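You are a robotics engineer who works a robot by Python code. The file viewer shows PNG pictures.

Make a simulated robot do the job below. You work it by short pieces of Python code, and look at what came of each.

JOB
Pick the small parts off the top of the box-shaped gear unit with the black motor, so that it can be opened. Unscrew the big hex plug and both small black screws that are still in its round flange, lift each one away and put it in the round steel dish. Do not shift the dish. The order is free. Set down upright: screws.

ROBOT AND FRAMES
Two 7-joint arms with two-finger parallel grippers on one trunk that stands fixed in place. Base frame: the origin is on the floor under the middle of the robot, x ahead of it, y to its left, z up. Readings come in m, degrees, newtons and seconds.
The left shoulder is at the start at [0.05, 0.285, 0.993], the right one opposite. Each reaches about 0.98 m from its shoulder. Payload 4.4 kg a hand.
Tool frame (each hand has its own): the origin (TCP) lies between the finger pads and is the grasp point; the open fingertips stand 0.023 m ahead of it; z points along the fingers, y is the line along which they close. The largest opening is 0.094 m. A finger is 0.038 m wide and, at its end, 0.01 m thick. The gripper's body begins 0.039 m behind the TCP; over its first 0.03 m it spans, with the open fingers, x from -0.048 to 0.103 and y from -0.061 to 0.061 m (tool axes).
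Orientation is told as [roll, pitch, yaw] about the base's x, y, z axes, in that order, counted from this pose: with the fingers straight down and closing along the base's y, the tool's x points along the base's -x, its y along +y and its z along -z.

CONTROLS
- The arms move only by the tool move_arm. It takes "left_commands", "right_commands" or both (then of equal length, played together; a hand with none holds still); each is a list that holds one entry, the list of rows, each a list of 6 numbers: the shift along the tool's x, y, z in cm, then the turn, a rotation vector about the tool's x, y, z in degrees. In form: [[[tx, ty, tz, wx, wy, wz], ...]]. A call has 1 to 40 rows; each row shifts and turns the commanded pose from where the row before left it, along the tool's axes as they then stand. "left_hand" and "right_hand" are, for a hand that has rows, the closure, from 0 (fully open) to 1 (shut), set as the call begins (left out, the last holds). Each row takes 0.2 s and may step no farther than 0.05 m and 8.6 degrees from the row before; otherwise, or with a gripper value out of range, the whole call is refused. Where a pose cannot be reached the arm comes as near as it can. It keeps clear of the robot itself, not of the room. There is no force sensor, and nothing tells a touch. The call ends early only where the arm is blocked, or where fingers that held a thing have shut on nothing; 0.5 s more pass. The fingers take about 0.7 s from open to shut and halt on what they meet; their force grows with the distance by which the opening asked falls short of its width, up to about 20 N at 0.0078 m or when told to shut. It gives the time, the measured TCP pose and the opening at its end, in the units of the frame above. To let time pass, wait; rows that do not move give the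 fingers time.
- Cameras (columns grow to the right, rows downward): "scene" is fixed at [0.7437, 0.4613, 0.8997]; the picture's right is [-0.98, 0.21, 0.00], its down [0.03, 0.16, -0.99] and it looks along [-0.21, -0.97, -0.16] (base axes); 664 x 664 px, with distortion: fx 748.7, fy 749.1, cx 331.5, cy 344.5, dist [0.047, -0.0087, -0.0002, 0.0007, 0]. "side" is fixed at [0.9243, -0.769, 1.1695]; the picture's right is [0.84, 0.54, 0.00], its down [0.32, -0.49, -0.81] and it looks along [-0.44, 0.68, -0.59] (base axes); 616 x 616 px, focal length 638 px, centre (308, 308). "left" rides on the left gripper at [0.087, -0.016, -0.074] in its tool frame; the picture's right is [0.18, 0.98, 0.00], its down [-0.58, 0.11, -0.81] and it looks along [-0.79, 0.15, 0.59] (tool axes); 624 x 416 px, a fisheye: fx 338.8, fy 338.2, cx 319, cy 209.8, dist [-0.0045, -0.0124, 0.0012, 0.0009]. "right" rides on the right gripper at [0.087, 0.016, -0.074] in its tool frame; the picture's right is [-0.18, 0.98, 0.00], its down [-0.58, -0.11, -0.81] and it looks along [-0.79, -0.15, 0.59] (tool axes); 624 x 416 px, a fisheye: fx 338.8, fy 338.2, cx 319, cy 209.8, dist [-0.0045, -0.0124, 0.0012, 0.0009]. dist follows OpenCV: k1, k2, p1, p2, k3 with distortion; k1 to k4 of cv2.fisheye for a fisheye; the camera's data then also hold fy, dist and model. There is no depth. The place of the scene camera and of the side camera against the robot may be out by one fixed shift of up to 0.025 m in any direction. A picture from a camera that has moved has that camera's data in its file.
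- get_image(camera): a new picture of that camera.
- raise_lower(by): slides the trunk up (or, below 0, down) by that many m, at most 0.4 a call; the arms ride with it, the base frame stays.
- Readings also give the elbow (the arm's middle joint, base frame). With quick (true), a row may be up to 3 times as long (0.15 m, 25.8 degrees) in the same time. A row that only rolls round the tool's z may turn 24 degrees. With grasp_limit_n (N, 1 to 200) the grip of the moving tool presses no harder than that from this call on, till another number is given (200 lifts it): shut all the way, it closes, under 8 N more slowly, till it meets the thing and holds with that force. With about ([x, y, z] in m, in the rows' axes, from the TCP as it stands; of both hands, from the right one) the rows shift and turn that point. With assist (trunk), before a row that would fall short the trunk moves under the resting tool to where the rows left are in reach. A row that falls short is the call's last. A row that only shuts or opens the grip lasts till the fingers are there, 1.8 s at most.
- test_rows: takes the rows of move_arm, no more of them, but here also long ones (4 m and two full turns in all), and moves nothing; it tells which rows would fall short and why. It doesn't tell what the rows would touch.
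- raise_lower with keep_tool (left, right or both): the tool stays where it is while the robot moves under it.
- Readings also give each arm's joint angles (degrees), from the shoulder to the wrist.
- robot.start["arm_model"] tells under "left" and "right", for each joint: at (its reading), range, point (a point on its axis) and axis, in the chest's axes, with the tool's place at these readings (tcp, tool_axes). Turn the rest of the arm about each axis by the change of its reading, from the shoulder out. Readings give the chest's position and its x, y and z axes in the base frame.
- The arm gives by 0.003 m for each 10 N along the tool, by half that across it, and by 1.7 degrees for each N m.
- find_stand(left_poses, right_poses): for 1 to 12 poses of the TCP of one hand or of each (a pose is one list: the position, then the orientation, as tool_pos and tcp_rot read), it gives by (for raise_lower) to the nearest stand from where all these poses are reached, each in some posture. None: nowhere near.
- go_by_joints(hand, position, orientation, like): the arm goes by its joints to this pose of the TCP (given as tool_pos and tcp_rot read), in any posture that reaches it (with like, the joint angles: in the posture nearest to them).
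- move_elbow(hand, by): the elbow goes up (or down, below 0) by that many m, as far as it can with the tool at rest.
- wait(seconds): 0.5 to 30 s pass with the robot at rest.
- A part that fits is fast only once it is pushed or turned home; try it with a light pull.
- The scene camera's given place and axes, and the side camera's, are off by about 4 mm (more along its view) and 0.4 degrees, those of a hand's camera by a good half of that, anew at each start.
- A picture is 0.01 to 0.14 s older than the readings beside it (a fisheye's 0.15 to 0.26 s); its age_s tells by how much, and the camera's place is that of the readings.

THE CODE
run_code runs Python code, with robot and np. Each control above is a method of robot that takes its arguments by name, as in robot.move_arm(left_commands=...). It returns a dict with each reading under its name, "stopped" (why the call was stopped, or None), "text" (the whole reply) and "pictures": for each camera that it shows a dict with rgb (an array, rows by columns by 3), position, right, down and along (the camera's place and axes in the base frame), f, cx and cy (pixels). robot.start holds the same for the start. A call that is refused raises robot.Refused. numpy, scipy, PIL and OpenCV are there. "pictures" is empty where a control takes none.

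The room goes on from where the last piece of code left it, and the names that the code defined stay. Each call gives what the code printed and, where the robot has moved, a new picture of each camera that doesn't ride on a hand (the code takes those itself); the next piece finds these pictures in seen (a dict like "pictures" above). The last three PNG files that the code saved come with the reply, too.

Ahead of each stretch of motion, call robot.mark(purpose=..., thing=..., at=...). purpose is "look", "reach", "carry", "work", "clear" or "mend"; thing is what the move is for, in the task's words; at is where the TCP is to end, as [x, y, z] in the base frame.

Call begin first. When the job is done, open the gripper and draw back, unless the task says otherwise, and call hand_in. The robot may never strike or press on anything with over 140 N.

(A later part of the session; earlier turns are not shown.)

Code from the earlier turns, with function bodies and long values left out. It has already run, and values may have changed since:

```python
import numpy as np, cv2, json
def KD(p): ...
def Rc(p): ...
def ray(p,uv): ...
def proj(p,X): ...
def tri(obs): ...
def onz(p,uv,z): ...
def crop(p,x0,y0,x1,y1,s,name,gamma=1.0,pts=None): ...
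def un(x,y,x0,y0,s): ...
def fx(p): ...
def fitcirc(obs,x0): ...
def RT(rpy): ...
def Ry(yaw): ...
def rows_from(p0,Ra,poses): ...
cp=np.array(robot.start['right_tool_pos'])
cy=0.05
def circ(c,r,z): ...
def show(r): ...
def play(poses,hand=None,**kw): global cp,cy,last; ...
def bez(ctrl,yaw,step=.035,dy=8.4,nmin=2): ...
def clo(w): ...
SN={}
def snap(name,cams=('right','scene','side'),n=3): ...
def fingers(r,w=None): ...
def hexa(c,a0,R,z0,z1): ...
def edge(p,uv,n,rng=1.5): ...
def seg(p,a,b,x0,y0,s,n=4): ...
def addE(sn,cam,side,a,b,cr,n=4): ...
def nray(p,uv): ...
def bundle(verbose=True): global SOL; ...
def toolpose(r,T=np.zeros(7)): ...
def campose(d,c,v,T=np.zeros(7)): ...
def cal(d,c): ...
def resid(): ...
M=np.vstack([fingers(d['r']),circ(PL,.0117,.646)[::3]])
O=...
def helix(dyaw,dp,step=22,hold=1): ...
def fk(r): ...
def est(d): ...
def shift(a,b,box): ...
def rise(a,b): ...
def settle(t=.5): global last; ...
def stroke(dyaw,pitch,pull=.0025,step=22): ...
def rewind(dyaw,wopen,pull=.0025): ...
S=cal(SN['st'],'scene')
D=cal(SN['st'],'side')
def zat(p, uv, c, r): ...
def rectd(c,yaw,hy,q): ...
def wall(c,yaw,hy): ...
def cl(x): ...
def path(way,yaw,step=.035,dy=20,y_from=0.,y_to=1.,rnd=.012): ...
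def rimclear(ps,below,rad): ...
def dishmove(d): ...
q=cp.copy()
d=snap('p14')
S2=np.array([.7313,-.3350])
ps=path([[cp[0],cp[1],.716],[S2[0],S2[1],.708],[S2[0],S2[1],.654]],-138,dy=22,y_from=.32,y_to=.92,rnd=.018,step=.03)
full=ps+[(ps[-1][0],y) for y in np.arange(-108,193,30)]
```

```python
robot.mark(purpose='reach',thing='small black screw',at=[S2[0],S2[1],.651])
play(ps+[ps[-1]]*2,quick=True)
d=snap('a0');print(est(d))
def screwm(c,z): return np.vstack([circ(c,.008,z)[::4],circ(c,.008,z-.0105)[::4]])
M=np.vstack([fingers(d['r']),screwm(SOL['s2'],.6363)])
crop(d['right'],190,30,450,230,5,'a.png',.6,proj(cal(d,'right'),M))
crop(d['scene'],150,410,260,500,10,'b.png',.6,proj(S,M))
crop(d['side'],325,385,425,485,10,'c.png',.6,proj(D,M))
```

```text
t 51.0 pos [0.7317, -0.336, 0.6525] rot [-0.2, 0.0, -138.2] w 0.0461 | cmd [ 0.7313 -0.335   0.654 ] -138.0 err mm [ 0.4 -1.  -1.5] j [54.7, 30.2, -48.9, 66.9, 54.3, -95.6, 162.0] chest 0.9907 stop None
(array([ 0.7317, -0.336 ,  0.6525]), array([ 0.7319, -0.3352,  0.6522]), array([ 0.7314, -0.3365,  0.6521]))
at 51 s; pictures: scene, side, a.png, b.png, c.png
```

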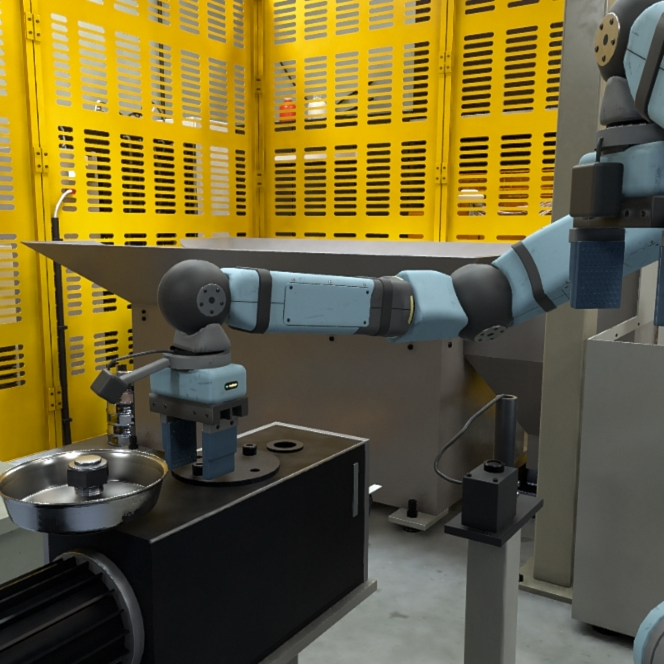

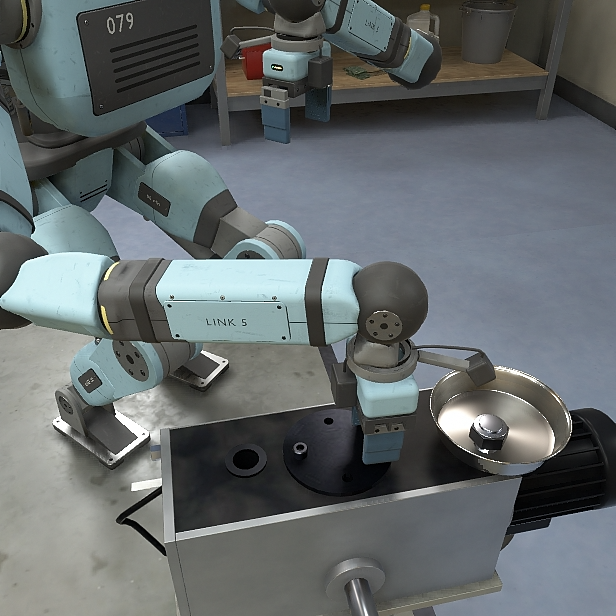

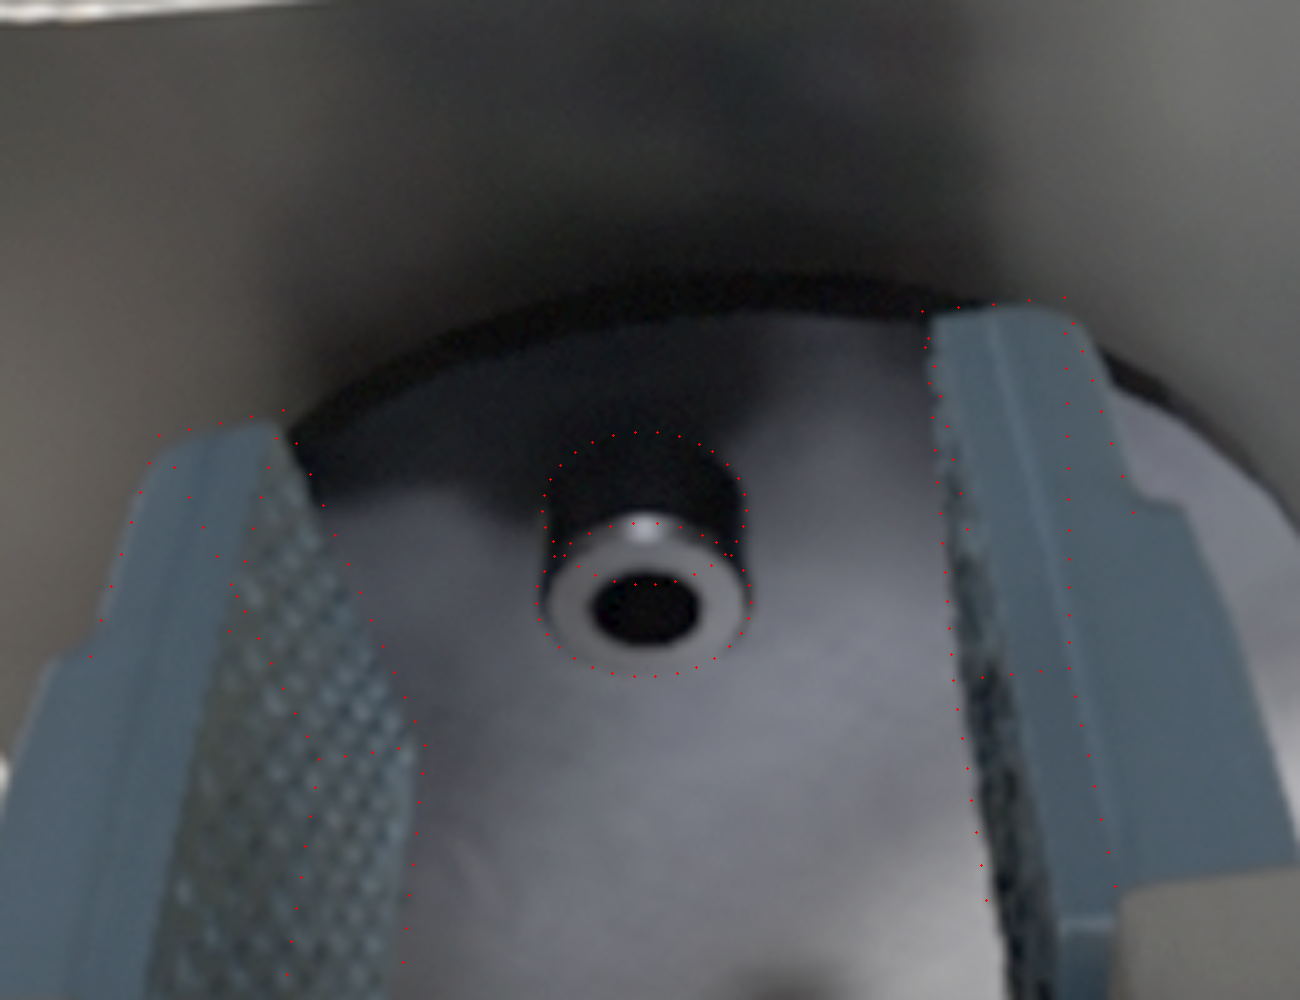

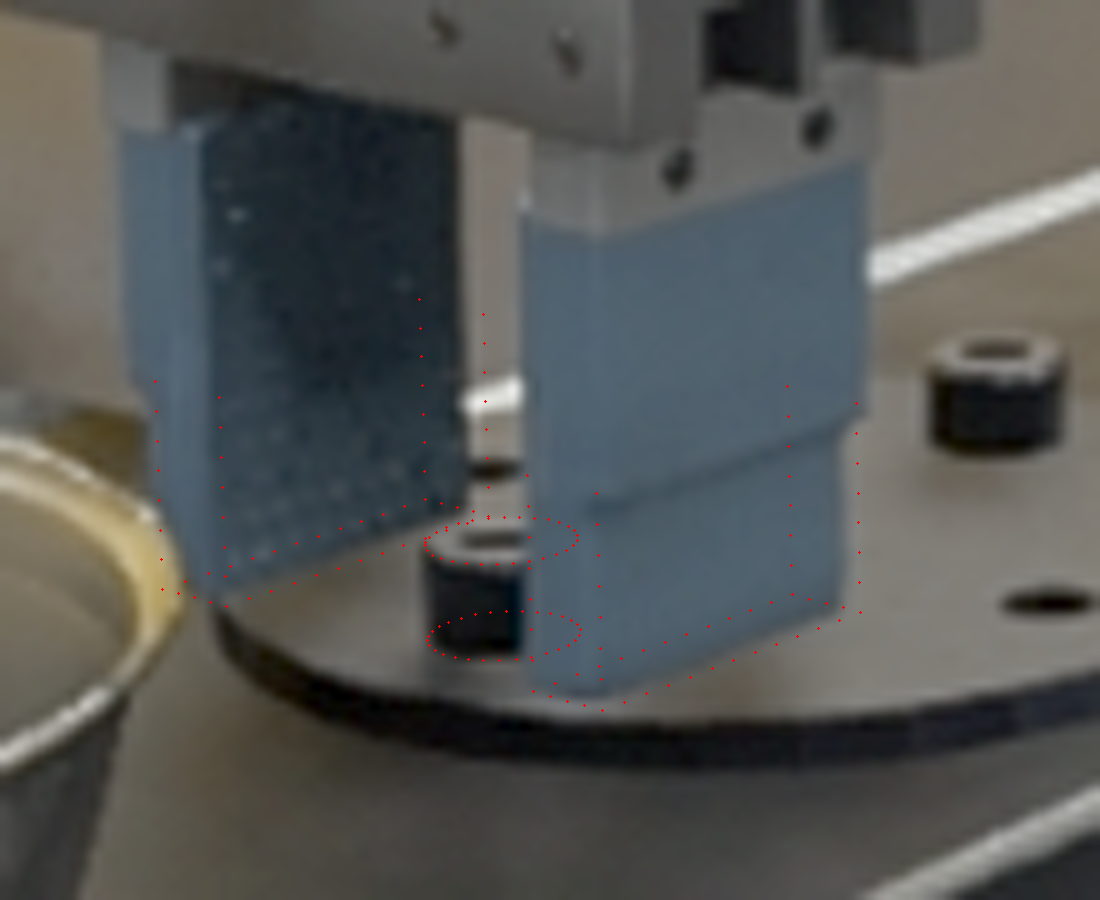

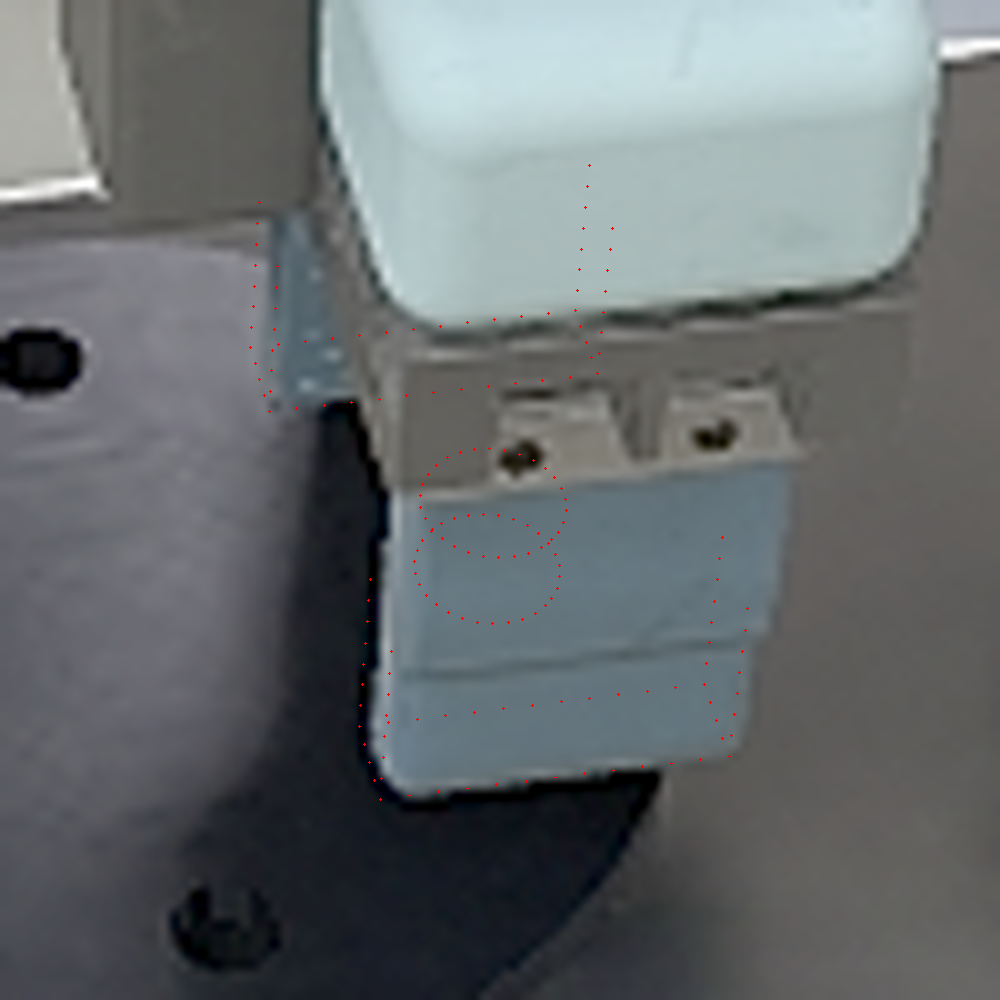

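```python
def intool(d,uv,zt):
    o,dd=ray(cal(d,'right'),uv);p,Q=toolpose(d['r']);o=Q.T@(o-p);dd=Q.T@dd
    return o+dd*(zt-o[2])/dd[2]
for zt in (.016,.0167,.0175): print((1000*intool(d,un(645,608,190,30,5),zt)).round(2))
cr=(150,410,10)
addE('a0','scene',1,(149,420),(151,490),cr,3);addE('a0','scene',1,(461,200),(464,350),cr);addE('a0','scene',1,(260,585),(400,533),cr,4)
addE('a0','scene',-1,(520,260),(522,350),cr,3);addE('a0','scene',-1,(842,460),(843,580),cr,4);addE('a0','scene',-1,(640,683),(810,617),cr,4)
cr=(325,385,10)
addE('a0','side',1,(385,570),(371,730),cr);addE('a0','side',1,(754,660),(744,730),cr,3);addE('a0','side',1,(430,796),(630,775),cr,5);addE('a0','side',-1,(270,260),(265,350),cr,3)
O.append(('a0','right','s2',un(645,608,190,30,5),.5))
S_old=dict(SOL)
bundle();resid();p,Q=toolpose(d['r'],SOL['Ta0']);print(SOL['Ta0'],'screw in tool',1000*Q.T@(SOL['s2']-p),'world',1000*(SOL['s2']-p))
```

```text
[ 0.45  0.23 16.  ]
[-0.22  0.1  16.7 ]
[-0.99 -0.04 17.5 ]
sh [ 0.0091 -0.0139 -0.0124] +- [2.97 3.85 3.25]
scene [-0.0003 -0.0004  0.0053  0.0032 -0.0037 -0.003 ] +- [2.67 2.68 4.13 3.09 2.79 3.23]
side [ 0.001   0.      0.0031  0.0003  0.0006 -0.0008] +- [2.7  2.71 3.75 4.15 3.55 3.09]
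left [ 0.0004  0.001   0.004  -0.0012  0.0021 -0.001 ] +- [1.69 1.46 2.34 2.95 3.02 2.93]
right [-0.      0.0013 -0.0002 -0.0042  0.0005 -0.001 ] +- [0.26 0.41 0.68 1.89 1.78 2.39]
fg [0.0016 0.019  0.0105 0.023  0.0003] +- [0.46 0.16 0.23 0.3  0.16]
plug [ 0.6269 -0.4306  0.6461] +- [0.35 0.37 0.5 ]
s1 [ 0.6733 -0.394   0.6361] +- [0.36 0.44 0.51]
s2 [ 0.7316 -0.336   0.6361] +- [0.36 0.35 0.49]
h1 [ 0.7319 -0.3943  0.6253] +- [0.39 0.46 0.52]
h2 [ 0.6733 -0.336   0.6251] +- [0.36 0.47 0.51]
rp [0.0118] +- [0.13]
[(np.float64(0.37), np.float64(1.1)), (np.float64(0.37), np.float64(0.8)), (np.float64(0.42), np.float64(1.6)), (np.float64(0.43), np.float64(1.3))]
[ 1.85897214e-04  5.90554217e-05  9.10681018e-05  1.06435497e-04
 -5.65435736e-05 -1.77902393e-04 -3.24134968e-05] screw in tool [-0.25223443 -0.02494147 16.4848739 ] world [ -0.24209986  -0.10483469 -16.48471137]
at 51 s; pictures: none, as the robot has not moved
```

```python
q=cp+[-.0002,-.0001,-.0022]
play([(q,cy)],hand=clo(.027))
play([(cp,cy)],hand=1.0)
d=snap('a1');print(est(d))
crop(d['right'],240,70,400,200,6,'a.png',.6)
assert .0135<last['right_grip_width']<.0175
robot.mark(purpose='work',thing='small black screw',at=[cp[0],cp[1],.654])
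stroke(330,.0015,pull=.002)
d=snap('a2');print(est(d))
crop(d['right'],240,70,400,200,6,'b.png',.6)
crop(d['scene'],150,410,260,500,10,'c.png',.6)
```

```text
t 51.7 pos [0.732, -0.3374, 0.6512] rot [-0.2, 0.0, -138.2] w 0.0271 | cmd [ 0.7311 -0.3351  0.6518] -138.0 err mm [ 0.9 -2.3 -0.6] j [54.6, 30.1, -48.9, 66.8, 54.2, -95.4, 161.9] chest 0.9907 stop None
t 52.3 pos [0.7319, -0.3372, 0.6512] rot [-0.2, 0.0, -138.2] w 0.0148 | cmd [ 0.7311 -0.3351  0.6518] -138.0 err mm [ 0.8 -2.1 -0.6] j [54.6, 30.1, -48.9, 66.8, 54.2, -95.4, 162.0] chest 0.9907 stop None
(array([ 0.7319, -0.3372,  0.6512]), array([ 0.7314, -0.3368,  0.6508]), array([ 0.7316, -0.3357,  0.6505]))
t 56.2 pos [0.7305, -0.3351, 0.6528] rot [-0.1, -0.2, -168.1] w 0.0147 | cmd [ 0.7311 -0.3351  0.6552] 192.0 err mm [-0.6  0.  -2.4] j [69.5, 36.3, -79.0, 67.1, 75.5, -82.4, -161.8] chest 0.9921 stop None
(array([ 0.7305, -0.3351,  0.6528]), array([ 0.7312, -0.3358,  0.6517]), array([ 0.7309, -0.3353,  0.6531]))
at 56 s; pictures: scene, side, a.png, b.png, c.png
```

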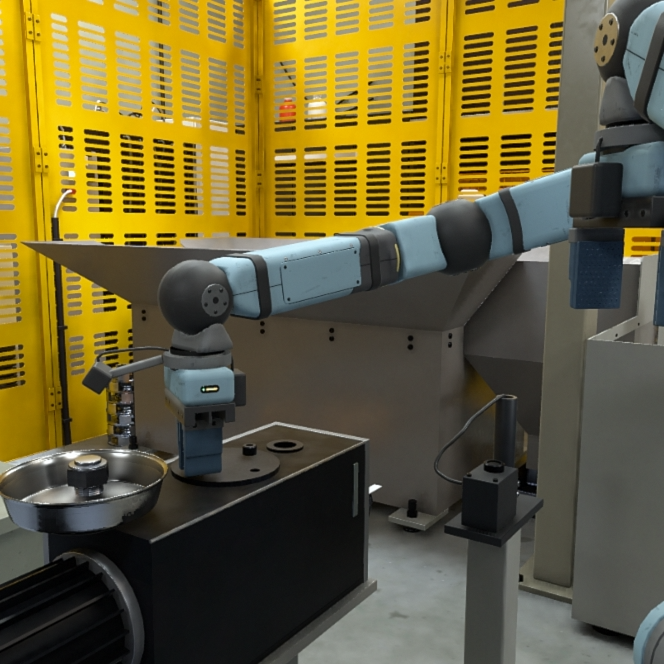

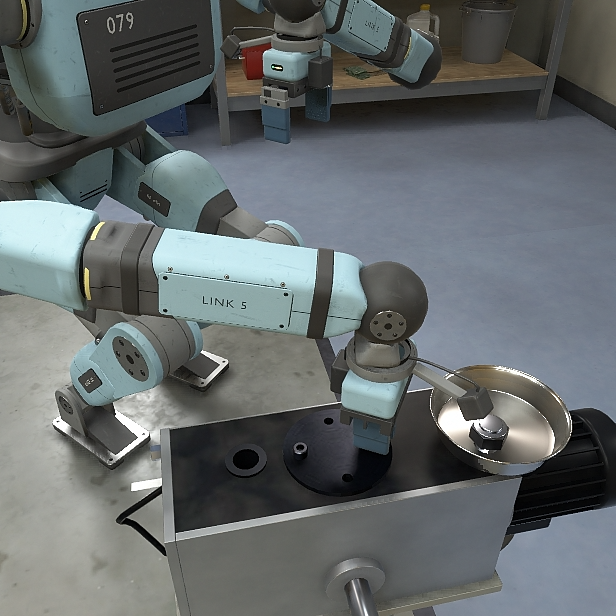

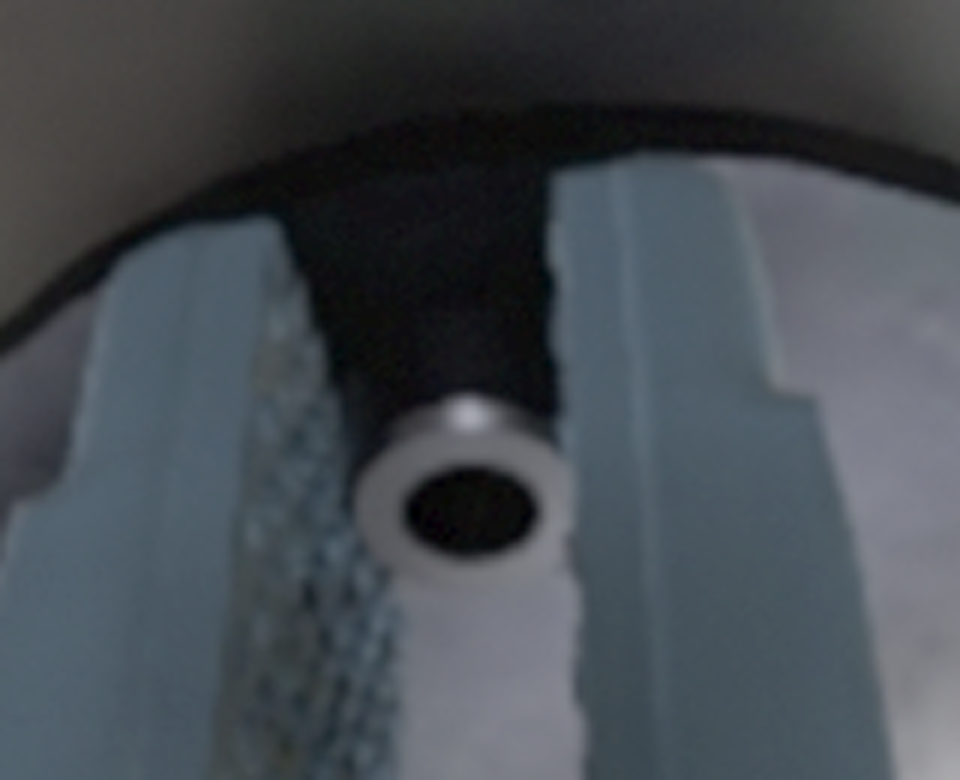

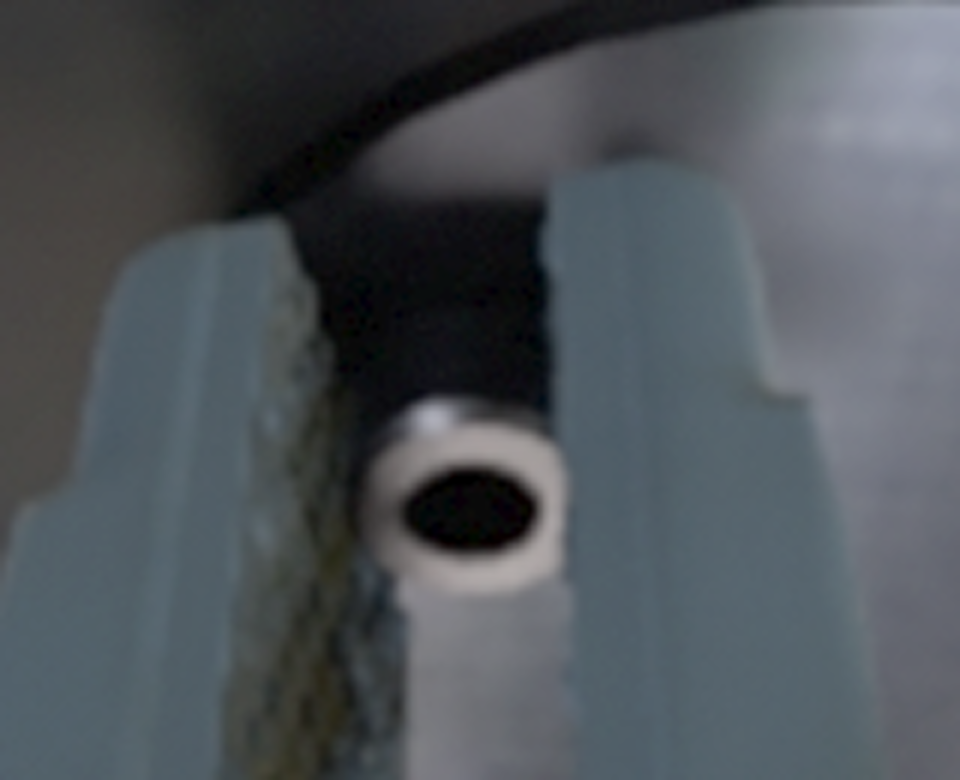

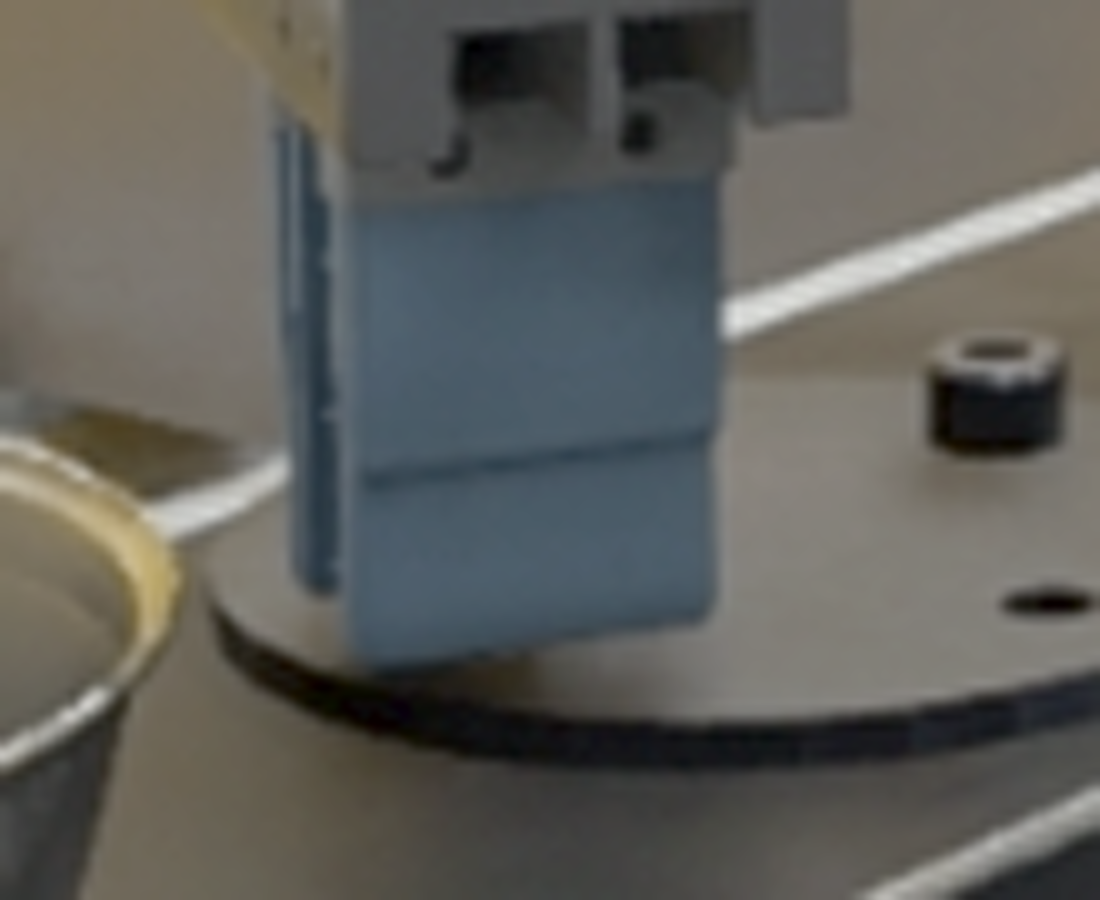

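```python
S=cal(SN['st'],'scene');D=cal(SN['st'],'side')
zt=zat(S,un(535,645,150,410,10),SOL['s2'],.0175);print('tip z',zt)
assert zt<.6302
def rise(a,b):
    X=a['cp']+[0,.02,.02];u,v=proj(S,X)[0].round().astype(int)
    s,cc=shift(a['scene'],b['scene'],(u-14,v-32,u+14,v+28))
    k=(proj(S,X+[0,0,.001])-proj(S,X))[0,1]
    return round(float(s[1]/k),2)
rewind(330,.027,pull=.002)
d=snap('a3');print('hand rise',rise(SN['a1'],d),'screw in hand px',shift(SN['a1']['right'],d['right'],(302,135,334,170)))
crop(d['right'],240,70,400,200,6,'a.png',.6)
stroke(330,.0015,pull=.002)
d=snap('a4');print('rise',rise(SN['a2'],d),est(d),shift(SN['a2']['right'],d['right'],(302,135,334,170)))
crop(d['right'],240,70,400,200,6,'b.png',.6)
```

```text
tip z 0.6301409564774791
t 56.9 pos [0.7307, -0.3352, 0.6531] rot [-0.1, -0.2, -168.2] w 0.0266 | cmd [ 0.7311 -0.3351  0.6532] 192.0 err mm [-0.4 -0.1 -0.1] j [69.5, 36.3, -79.0, 66.9, 75.5, -82.4, -161.9] chest 0.9922 stop None
t 60.5 pos [0.7313, -0.337, 0.6531] rot [0.0, -0.2, -138.5] w 0.0266 | cmd [ 0.7311 -0.3351  0.6532] -138.0 err mm [ 0.2 -1.9 -0.1] j [54.7, 30.2, -49.0, 67.0, 54.0, -95.6, 162.4] chest 0.9922 stop None
t 61.0 pos [0.7311, -0.3365, 0.6531] rot [-0.1, -0.2, -138.0] w 0.0148 | cmd [ 0.7311 -0.3351  0.6532] -138.0 err mm [ 0.  -1.4 -0.1] j [54.7, 30.2, -49.1, 67.0, 54.1, -95.6, 162.0] chest 0.9922 stop None
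hand rise 1.31 screw in hand px (array([-1.1459045, -1.3498688], dtype=float32), 0.992072924864966)
t 64.9 pos [0.7318, -0.3354, 0.655] rot [0.0, -0.3, -167.9] w 0.0144 | cmd [ 0.7311 -0.3351  0.6566] 192.0 err mm [ 0.7 -0.3 -1.6] j [70.0, 36.4, -79.7, 67.2, 76.0, -82.4, -161.8] chest 0.991 stop None
rise 1.57 (array([ 0.7318, -0.3354,  0.655 ]), array([ 0.7309, -0.3363,  0.6521]), array([ 0.7306, -0.3355,  0.6537])) (array([-0.14389038, -0.8096771 ], dtype=float32), 0.9964298182038024)
at 65 s; pictures: scene, side, a.png, b.png
```

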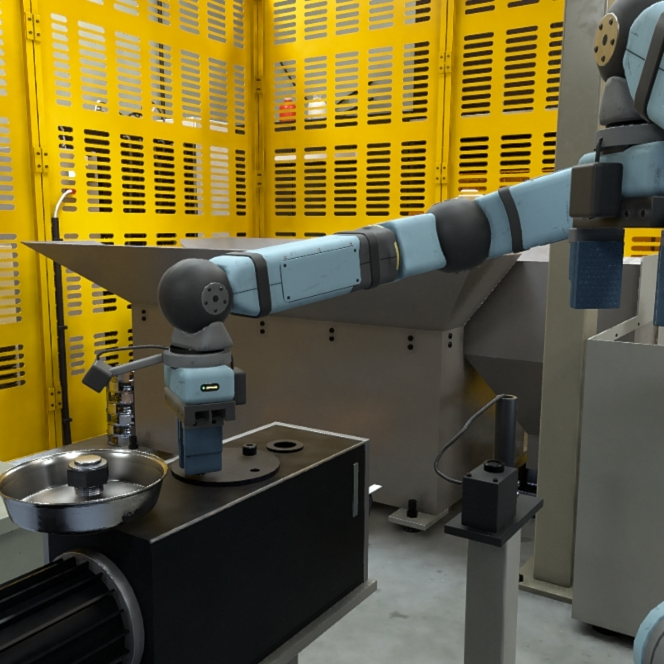

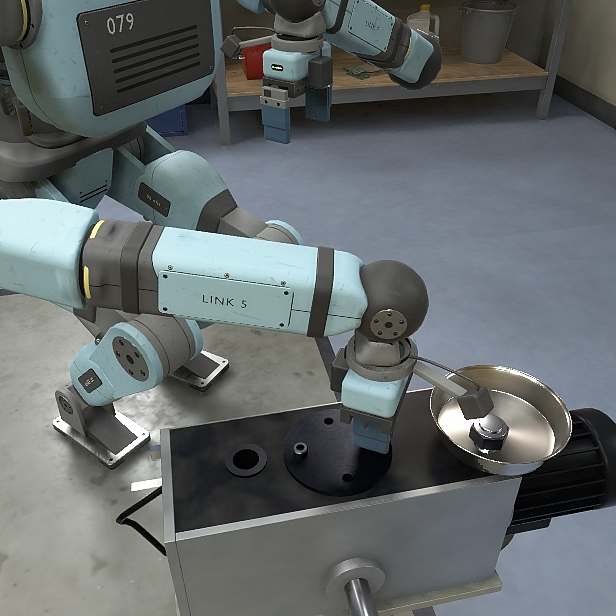

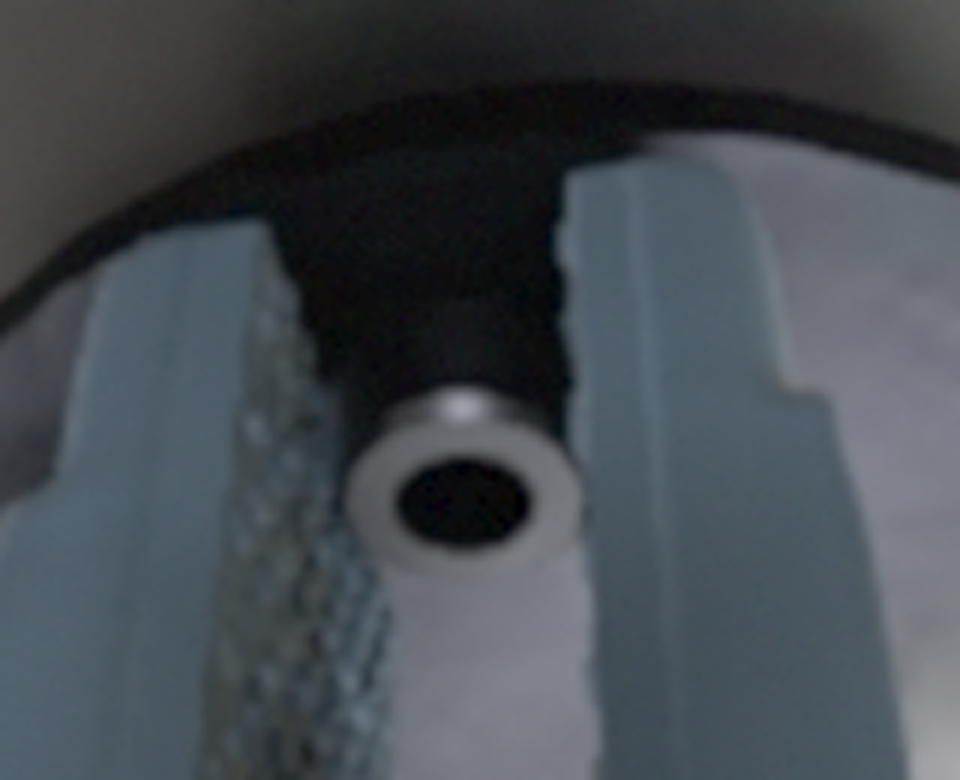

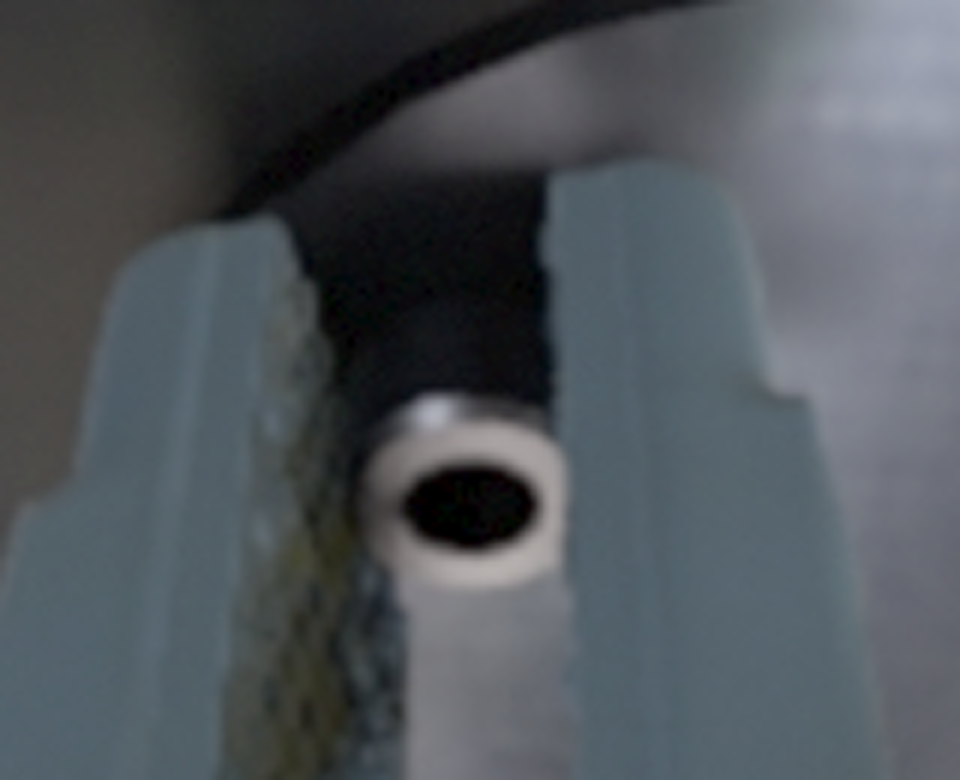

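```python
prev=SN['a4']
for i in range(3):
    rewind(330,.027,pull=.0025 if i==0 else .002)
    if abs(last['right_grip_width']-.0148)>.001: break
    stroke(330,.00125,pull=.002)
    d=snap('a5_%d'%i);z=rise(prev,d);sl=shift(SN['a2']['right'],d['right'],(302,135,334,170));print('rise',z,est(d),sl);prev=d
    if z>1.9 or z<.3 or last['stopped'] or np.abs(sl[0]).max()>2: break
crop(d['right'],240,70,400,200,6,'b.png',.6)
crop(d['scene'],150,410,260,500,10,'c.png',.6)
```

```text
t 65.9 pos [0.7304, -0.3361, 0.6532] rot [-0.2, -0.3, -168.6] w 0.0267 | cmd [ 0.7311 -0.3351  0.6541] 192.0 err mm [-0.7 -1.  -0.9] j [69.9, 36.3, -79.6, 67.0, 76.0, -82.3, -161.4] chest 0.9911 stop None
t 69.5 pos [0.7302, -0.3364, 0.6527] rot [-0.3, 0.1, -138.4] w 0.0267 | cmd [ 0.7311 -0.3351  0.6541] -138.0 err mm [-0.9 -1.3 -1.4] j [54.7, 30.4, -49.2, 67.0, 54.5, -95.2, 162.4] chest 0.9945 stop None
t 70.0 pos [0.73, -0.3361, 0.6536] rot [-0.3, 0.1, -138.5] w 0.0148 | cmd [ 0.7311 -0.3351  0.6541] -138.0 err mm [-1.1 -1.  -0.5] j [54.7, 30.4, -49.2, 67.1, 54.5, -95.2, 162.5] chest 0.9945 stop None
t 73.9 pos [0.7304, -0.3359, 0.6545] rot [-0.1, 0.0, -168.2] w 0.0148 | cmd [ 0.7311 -0.3351  0.6572] 192.0 err mm [-0.7 -0.8 -2.7] j [70.3, 36.6, -80.0, 67.4, 76.2, -82.2, -161.5] chest 0.9926 stop None
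rise 0.92 (array([ 0.7304, -0.3359,  0.6545]), array([ 0.7299, -0.3359,  0.6549]), array([ 0.7309, -0.3364,  0.6573])) (array([-0.13336182, -0.25099182], dtype=float32), 0.9965738750141494)
t 74.7 pos [0.7306, -0.3359, 0.6548] rot [-0.1, 0.0, -168.2] w 0.027 | cmd [ 0.7311 -0.3351  0.6552] 192.0 err mm [-0.5 -0.8 -0.4] j [70.2, 36.5, -79.9, 67.3, 76.2, -82.1, -161.5] chest 0.9927 stop None
t 78.4 pos [0.7307, -0.3354, 0.6541] rot [-0.1, 0.0, -138.5] w 0.027 | cmd [ 0.7311 -0.3351  0.6552] -138.0 err mm [-0.4 -0.3 -1.1] j [55.1, 30.5, -49.9, 67.1, 54.9, -95.3, 162.9] chest 0.9928 stop None
t 78.9 pos [0.7309, -0.3357, 0.654] rot [0.0, -0.2, -138.2] w 0.0152 | cmd [ 0.7311 -0.3351  0.6552] -138.0 err mm [-0.2 -0.6 -1.2] j [55.1, 30.5, -49.9, 67.0, 54.9, -95.2, 162.5] chest 0.9928 stop None
t 82.8 pos [0.7307, -0.3356, 0.657] rot [-0.1, 0.0, -168.2] w 0.0152 | cmd [ 0.7311 -0.3351  0.6583] 192.0 err mm [-0.4 -0.5 -1.3] j [70.6, 36.6, -80.4, 67.3, 76.6, -82.1, -161.5] chest 0.992 stop None
rise 0.83 (array([ 0.7307, -0.3356,  0.657 ]), array([ 0.7302, -0.336 ,  0.6553]), array([ 0.7313, -0.3364,  0.6575])) (array([0.06814575, 1.6296997 ], dtype=float32), 0.9933605915364238)
t 83.7 pos [0.7321, -0.3376, 0.6575] rot [-0.1, 0.1, -168.4] w 0.0271 | cmd [ 0.7311 -0.3351  0.6563] 192.0 err mm [ 1.  -2.5  1.2] j [70.5, 36.6, -80.3, 67.3, 76.5, -82.1, -161.4] chest 0.9922 stop None
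t 87.5 pos [0.7311, -0.3361, 0.656] rot [-0.2, -0.1, -138.8] w 0.0271 | cmd [ 0.7311 -0.3351  0.6563] -138.0 err mm [ 0.  -1.  -0.3] j [55.3, 30.5, -49.9, 67.1, 55.1, -95.6, 163.0] chest 0.9926 stop None
t 88.2 pos [0.7309, -0.336, 0.6561] rot [0.1, 0.0, -138.3] w 0.0153 | cmd [ 0.7311 -0.3351  0.6563] -138.0 err mm [-0.2 -0.9 -0.2] j [55.2, 30.7, -49.9, 67.4, 54.9, -95.3, 162.8] chest 0.9926 stop None
t 92.2 pos [0.7299, -0.3363, 0.6587] rot [0.1, -0.2, -168.6] w 0.0153 | cmd [ 0.7311 -0.3351  0.6595] 192.0 err mm [-1.2 -1.2 -0.8] j [70.0, 36.5, -79.2, 67.5, 75.8, -82.7, -161.1] chest 0.9914 stop None
rise 1.58 (array([ 0.7299, -0.3363,  0.6587]), array([ 0.7313, -0.3352,  0.6563]), array([ 0.7309, -0.3351,  0.6578])) (array([-0.0609436,  0.5182648], dtype=float32), 0.9932997376386115)
at 92 s; pictures: scene, side, b.png, c.png
```

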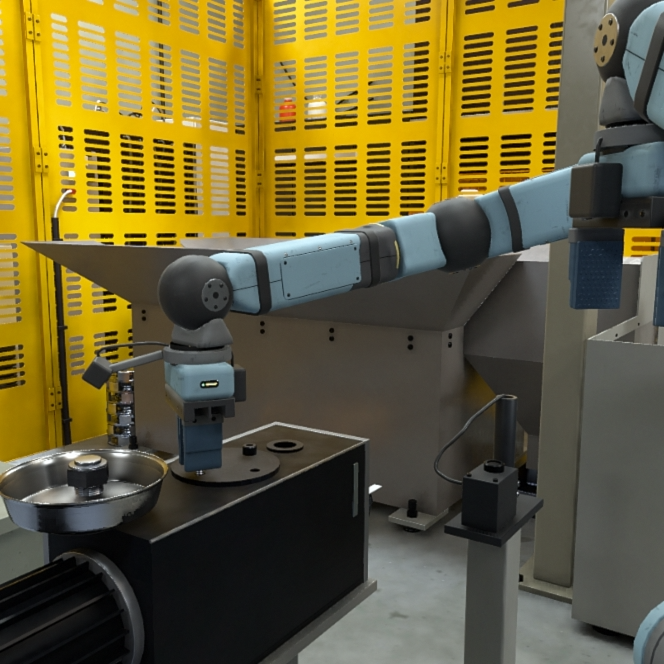

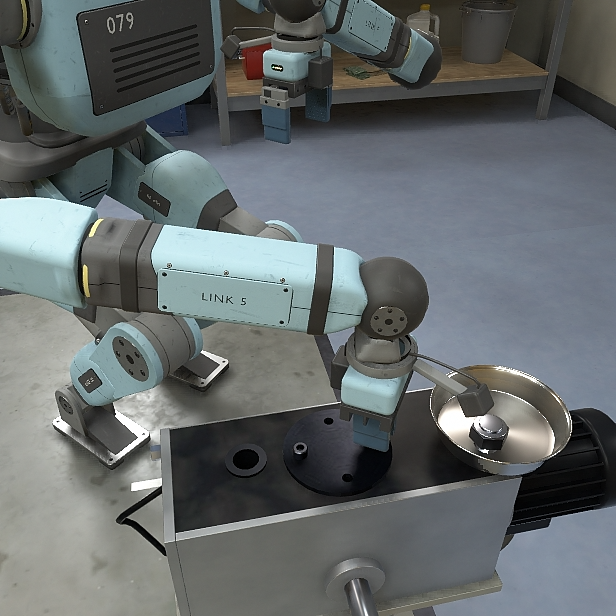

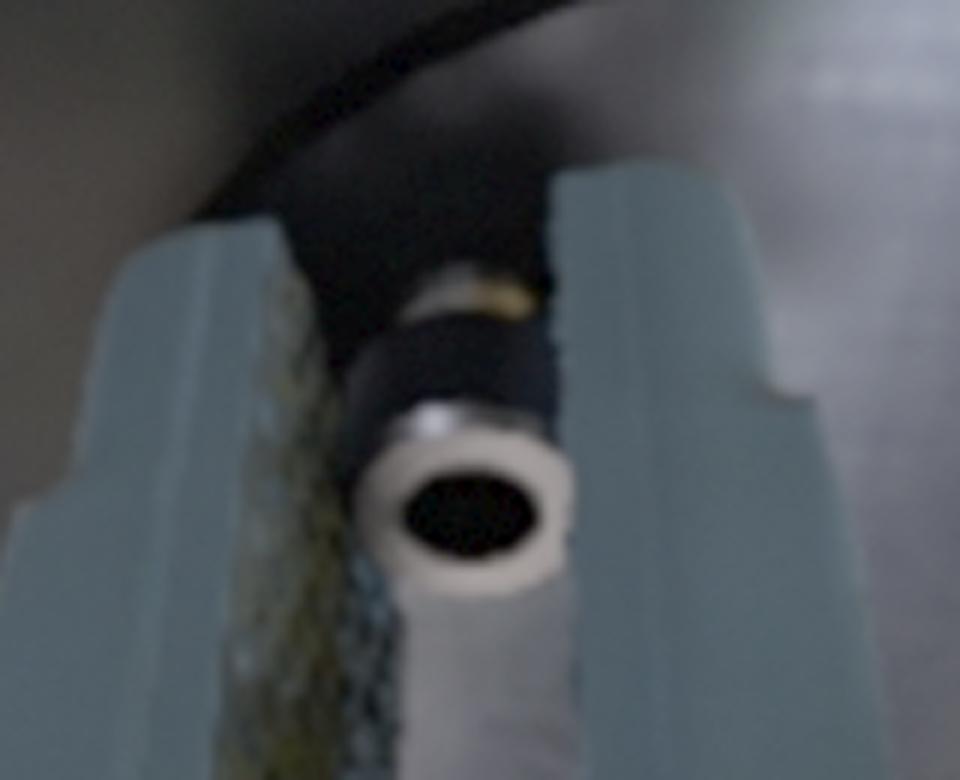

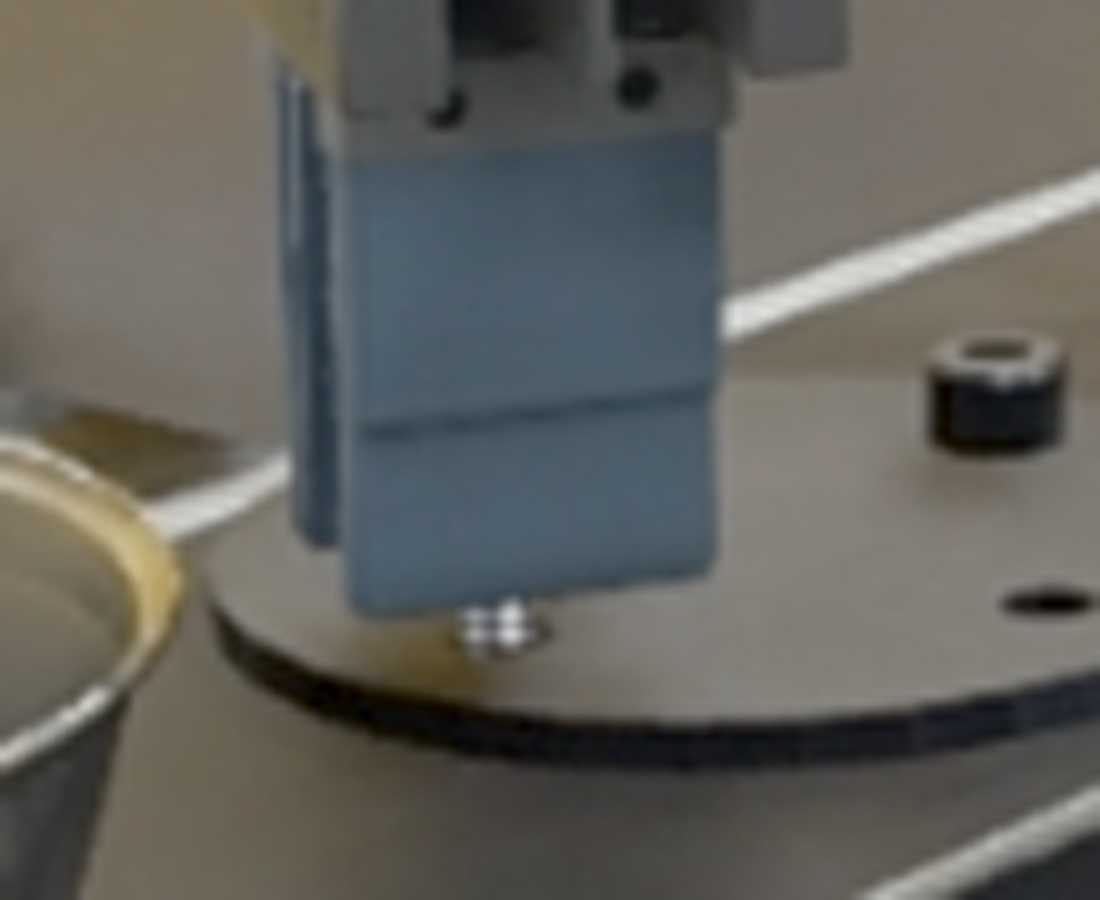

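```python
q=cp.copy()
play([(q+[0,0,z],cy) for z in (.0012,.0022,.0022,.0022)])
d=snap('a6');z=rise(prev,d);print('rise',z,est(d),shift(prev['right'],d['right'],(302,135,334,170)))
crop(d['scene'],150,410,260,500,10,'c.png',.6)
```

```text
t 93.1 pos [0.73, -0.3363, 0.6588] rot [0.0, -0.2, -168.6] w 0.0153 | cmd [ 0.7311 -0.3351  0.6617] 192.0 err mm [-1.1 -1.2 -2.9] j [70.0, 36.5, -79.2, 67.5, 75.8, -82.8, -161.0] chest 0.9913 stop None
rise -0.05 (array([ 0.73  , -0.3363,  0.6588]), array([ 0.7314, -0.3351,  0.6562]), array([ 0.7307, -0.3352,  0.6577])) (array([-0.04312134, -0.00758362], dtype=float32), 0.9990778310472399)
at 93 s; pictures: scene, side, c.png
```

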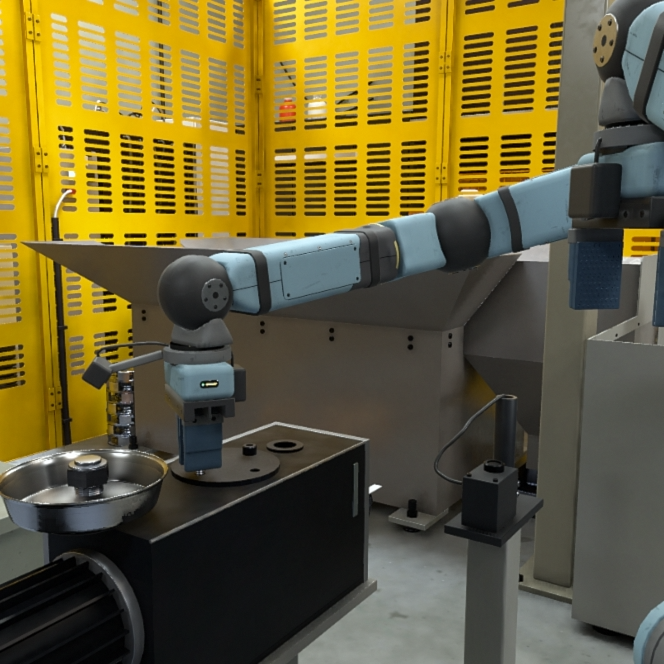

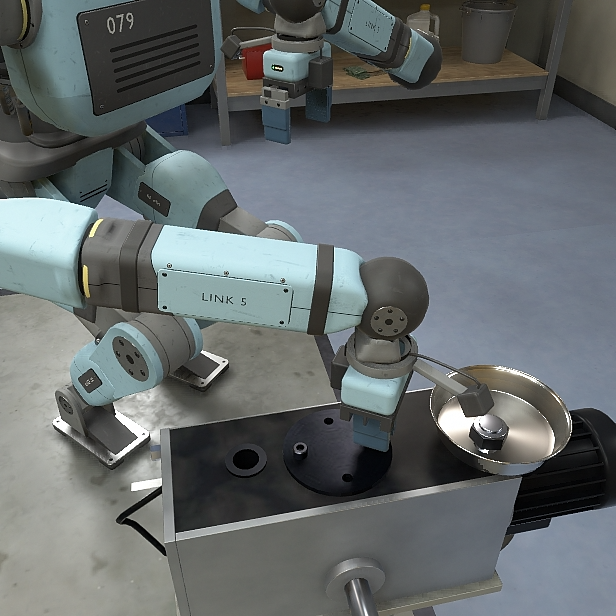

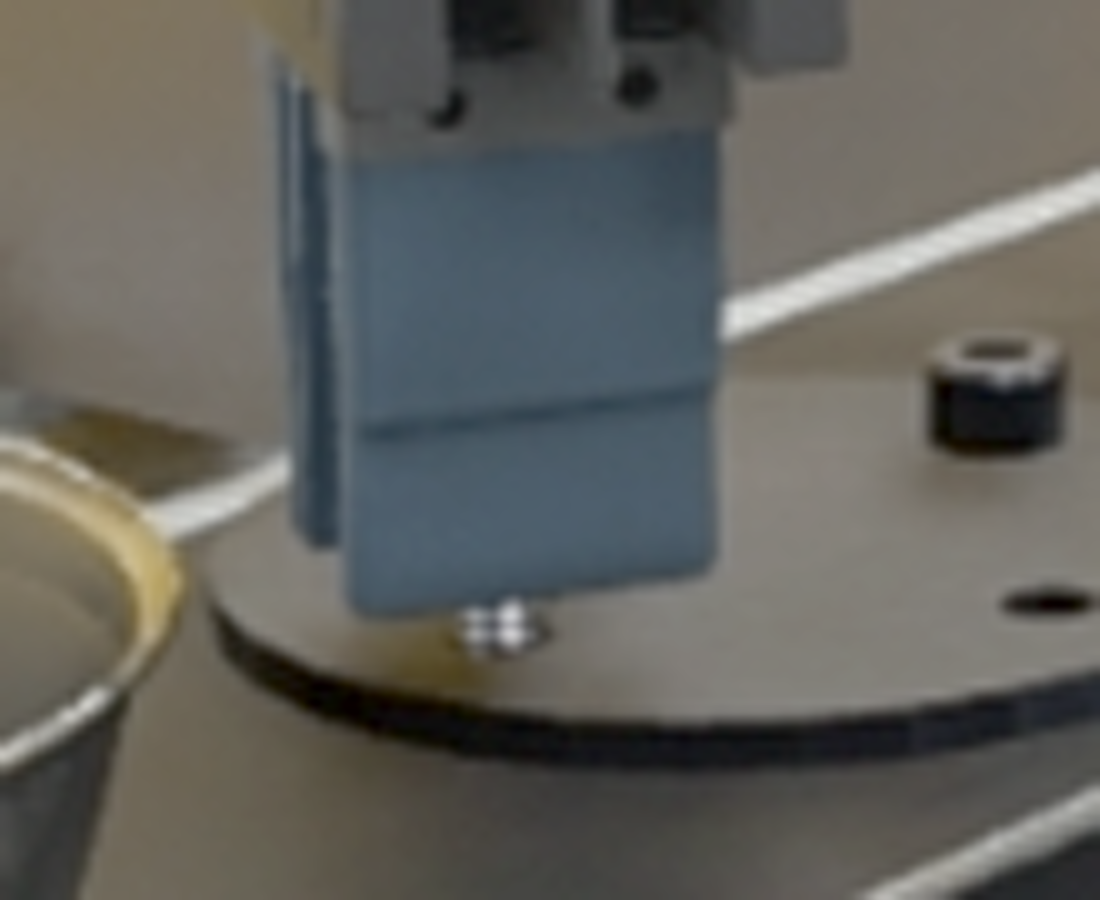

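```python
prev=SN['a6']
for i in range(2):
    rewind(330,.027,pull=.0036 if i==0 else .003)
    if abs(last['right_grip_width']-.015)>.001: break
    stroke(330,.0015,pull=.003)
    d=snap('a7_%d'%i);z=rise(prev,d);sl=shift(SN['a2']['right'],d['right'],(302,135,334,170));print('rise',z,est(d),sl);prev=d
    if z>2.1 or z<.3 or last['stopped'] or np.abs(sl[0]).max()>2.5: break
crop(d['right'],240,70,400,200,6,'b.png',.6)
crop(d['scene'],150,410,260,500,10,'c.png',.6)
```

```text
t 94.1 pos [0.7307, -0.3358, 0.6582] rot [0.0, -0.1, -168.6] w 0.027 | cmd [ 0.7311 -0.3351  0.6581] 192.0 err mm [-0.4 -0.7  0.1] j [70.7, 36.6, -80.5, 67.4, 76.7, -82.2, -161.0] chest 0.9915 stop None
t 97.8 pos [0.7311, -0.3363, 0.6585] rot [0.1, -0.3, -138.8] w 0.027 | cmd [ 0.7311 -0.3351  0.6581] -138.0 err mm [ 0.  -1.2  0.4] j [55.9, 30.9, -50.8, 67.3, 55.7, -95.4, 163.3] chest 0.9923 stop None
t 98.3 pos [0.7308, -0.3357, 0.6584] rot [0.0, -0.3, -138.8] w 0.015 | cmd [ 0.7311 -0.3351  0.6581] -138.0 err mm [-0.3 -0.6  0.3] j [55.8, 30.9, -50.8, 67.4, 55.7, -95.4, 163.4] chest 0.9923 stop None
t 102.2 pos [0.7308, -0.3351, 0.6607] rot [-0.1, -0.3, -168.2] w 0.015 | cmd [ 0.7311 -0.3351  0.6625] 192.0 err mm [-0.3  0.  -1.8] j [70.4, 36.6, -79.5, 67.6, 76.0, -82.9, -161.3] chest 0.9927 stop None
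rise 2.59 (array([ 0.7308, -0.3351,  0.6607]), array([ 0.7304, -0.3358,  0.6608]), array([ 0.7312, -0.3359,  0.6621])) (array([-0.02651978, -1.6444244 ], dtype=float32), 0.9947221880745142)
at 102 s; pictures: scene, side, b.png, c.png
```

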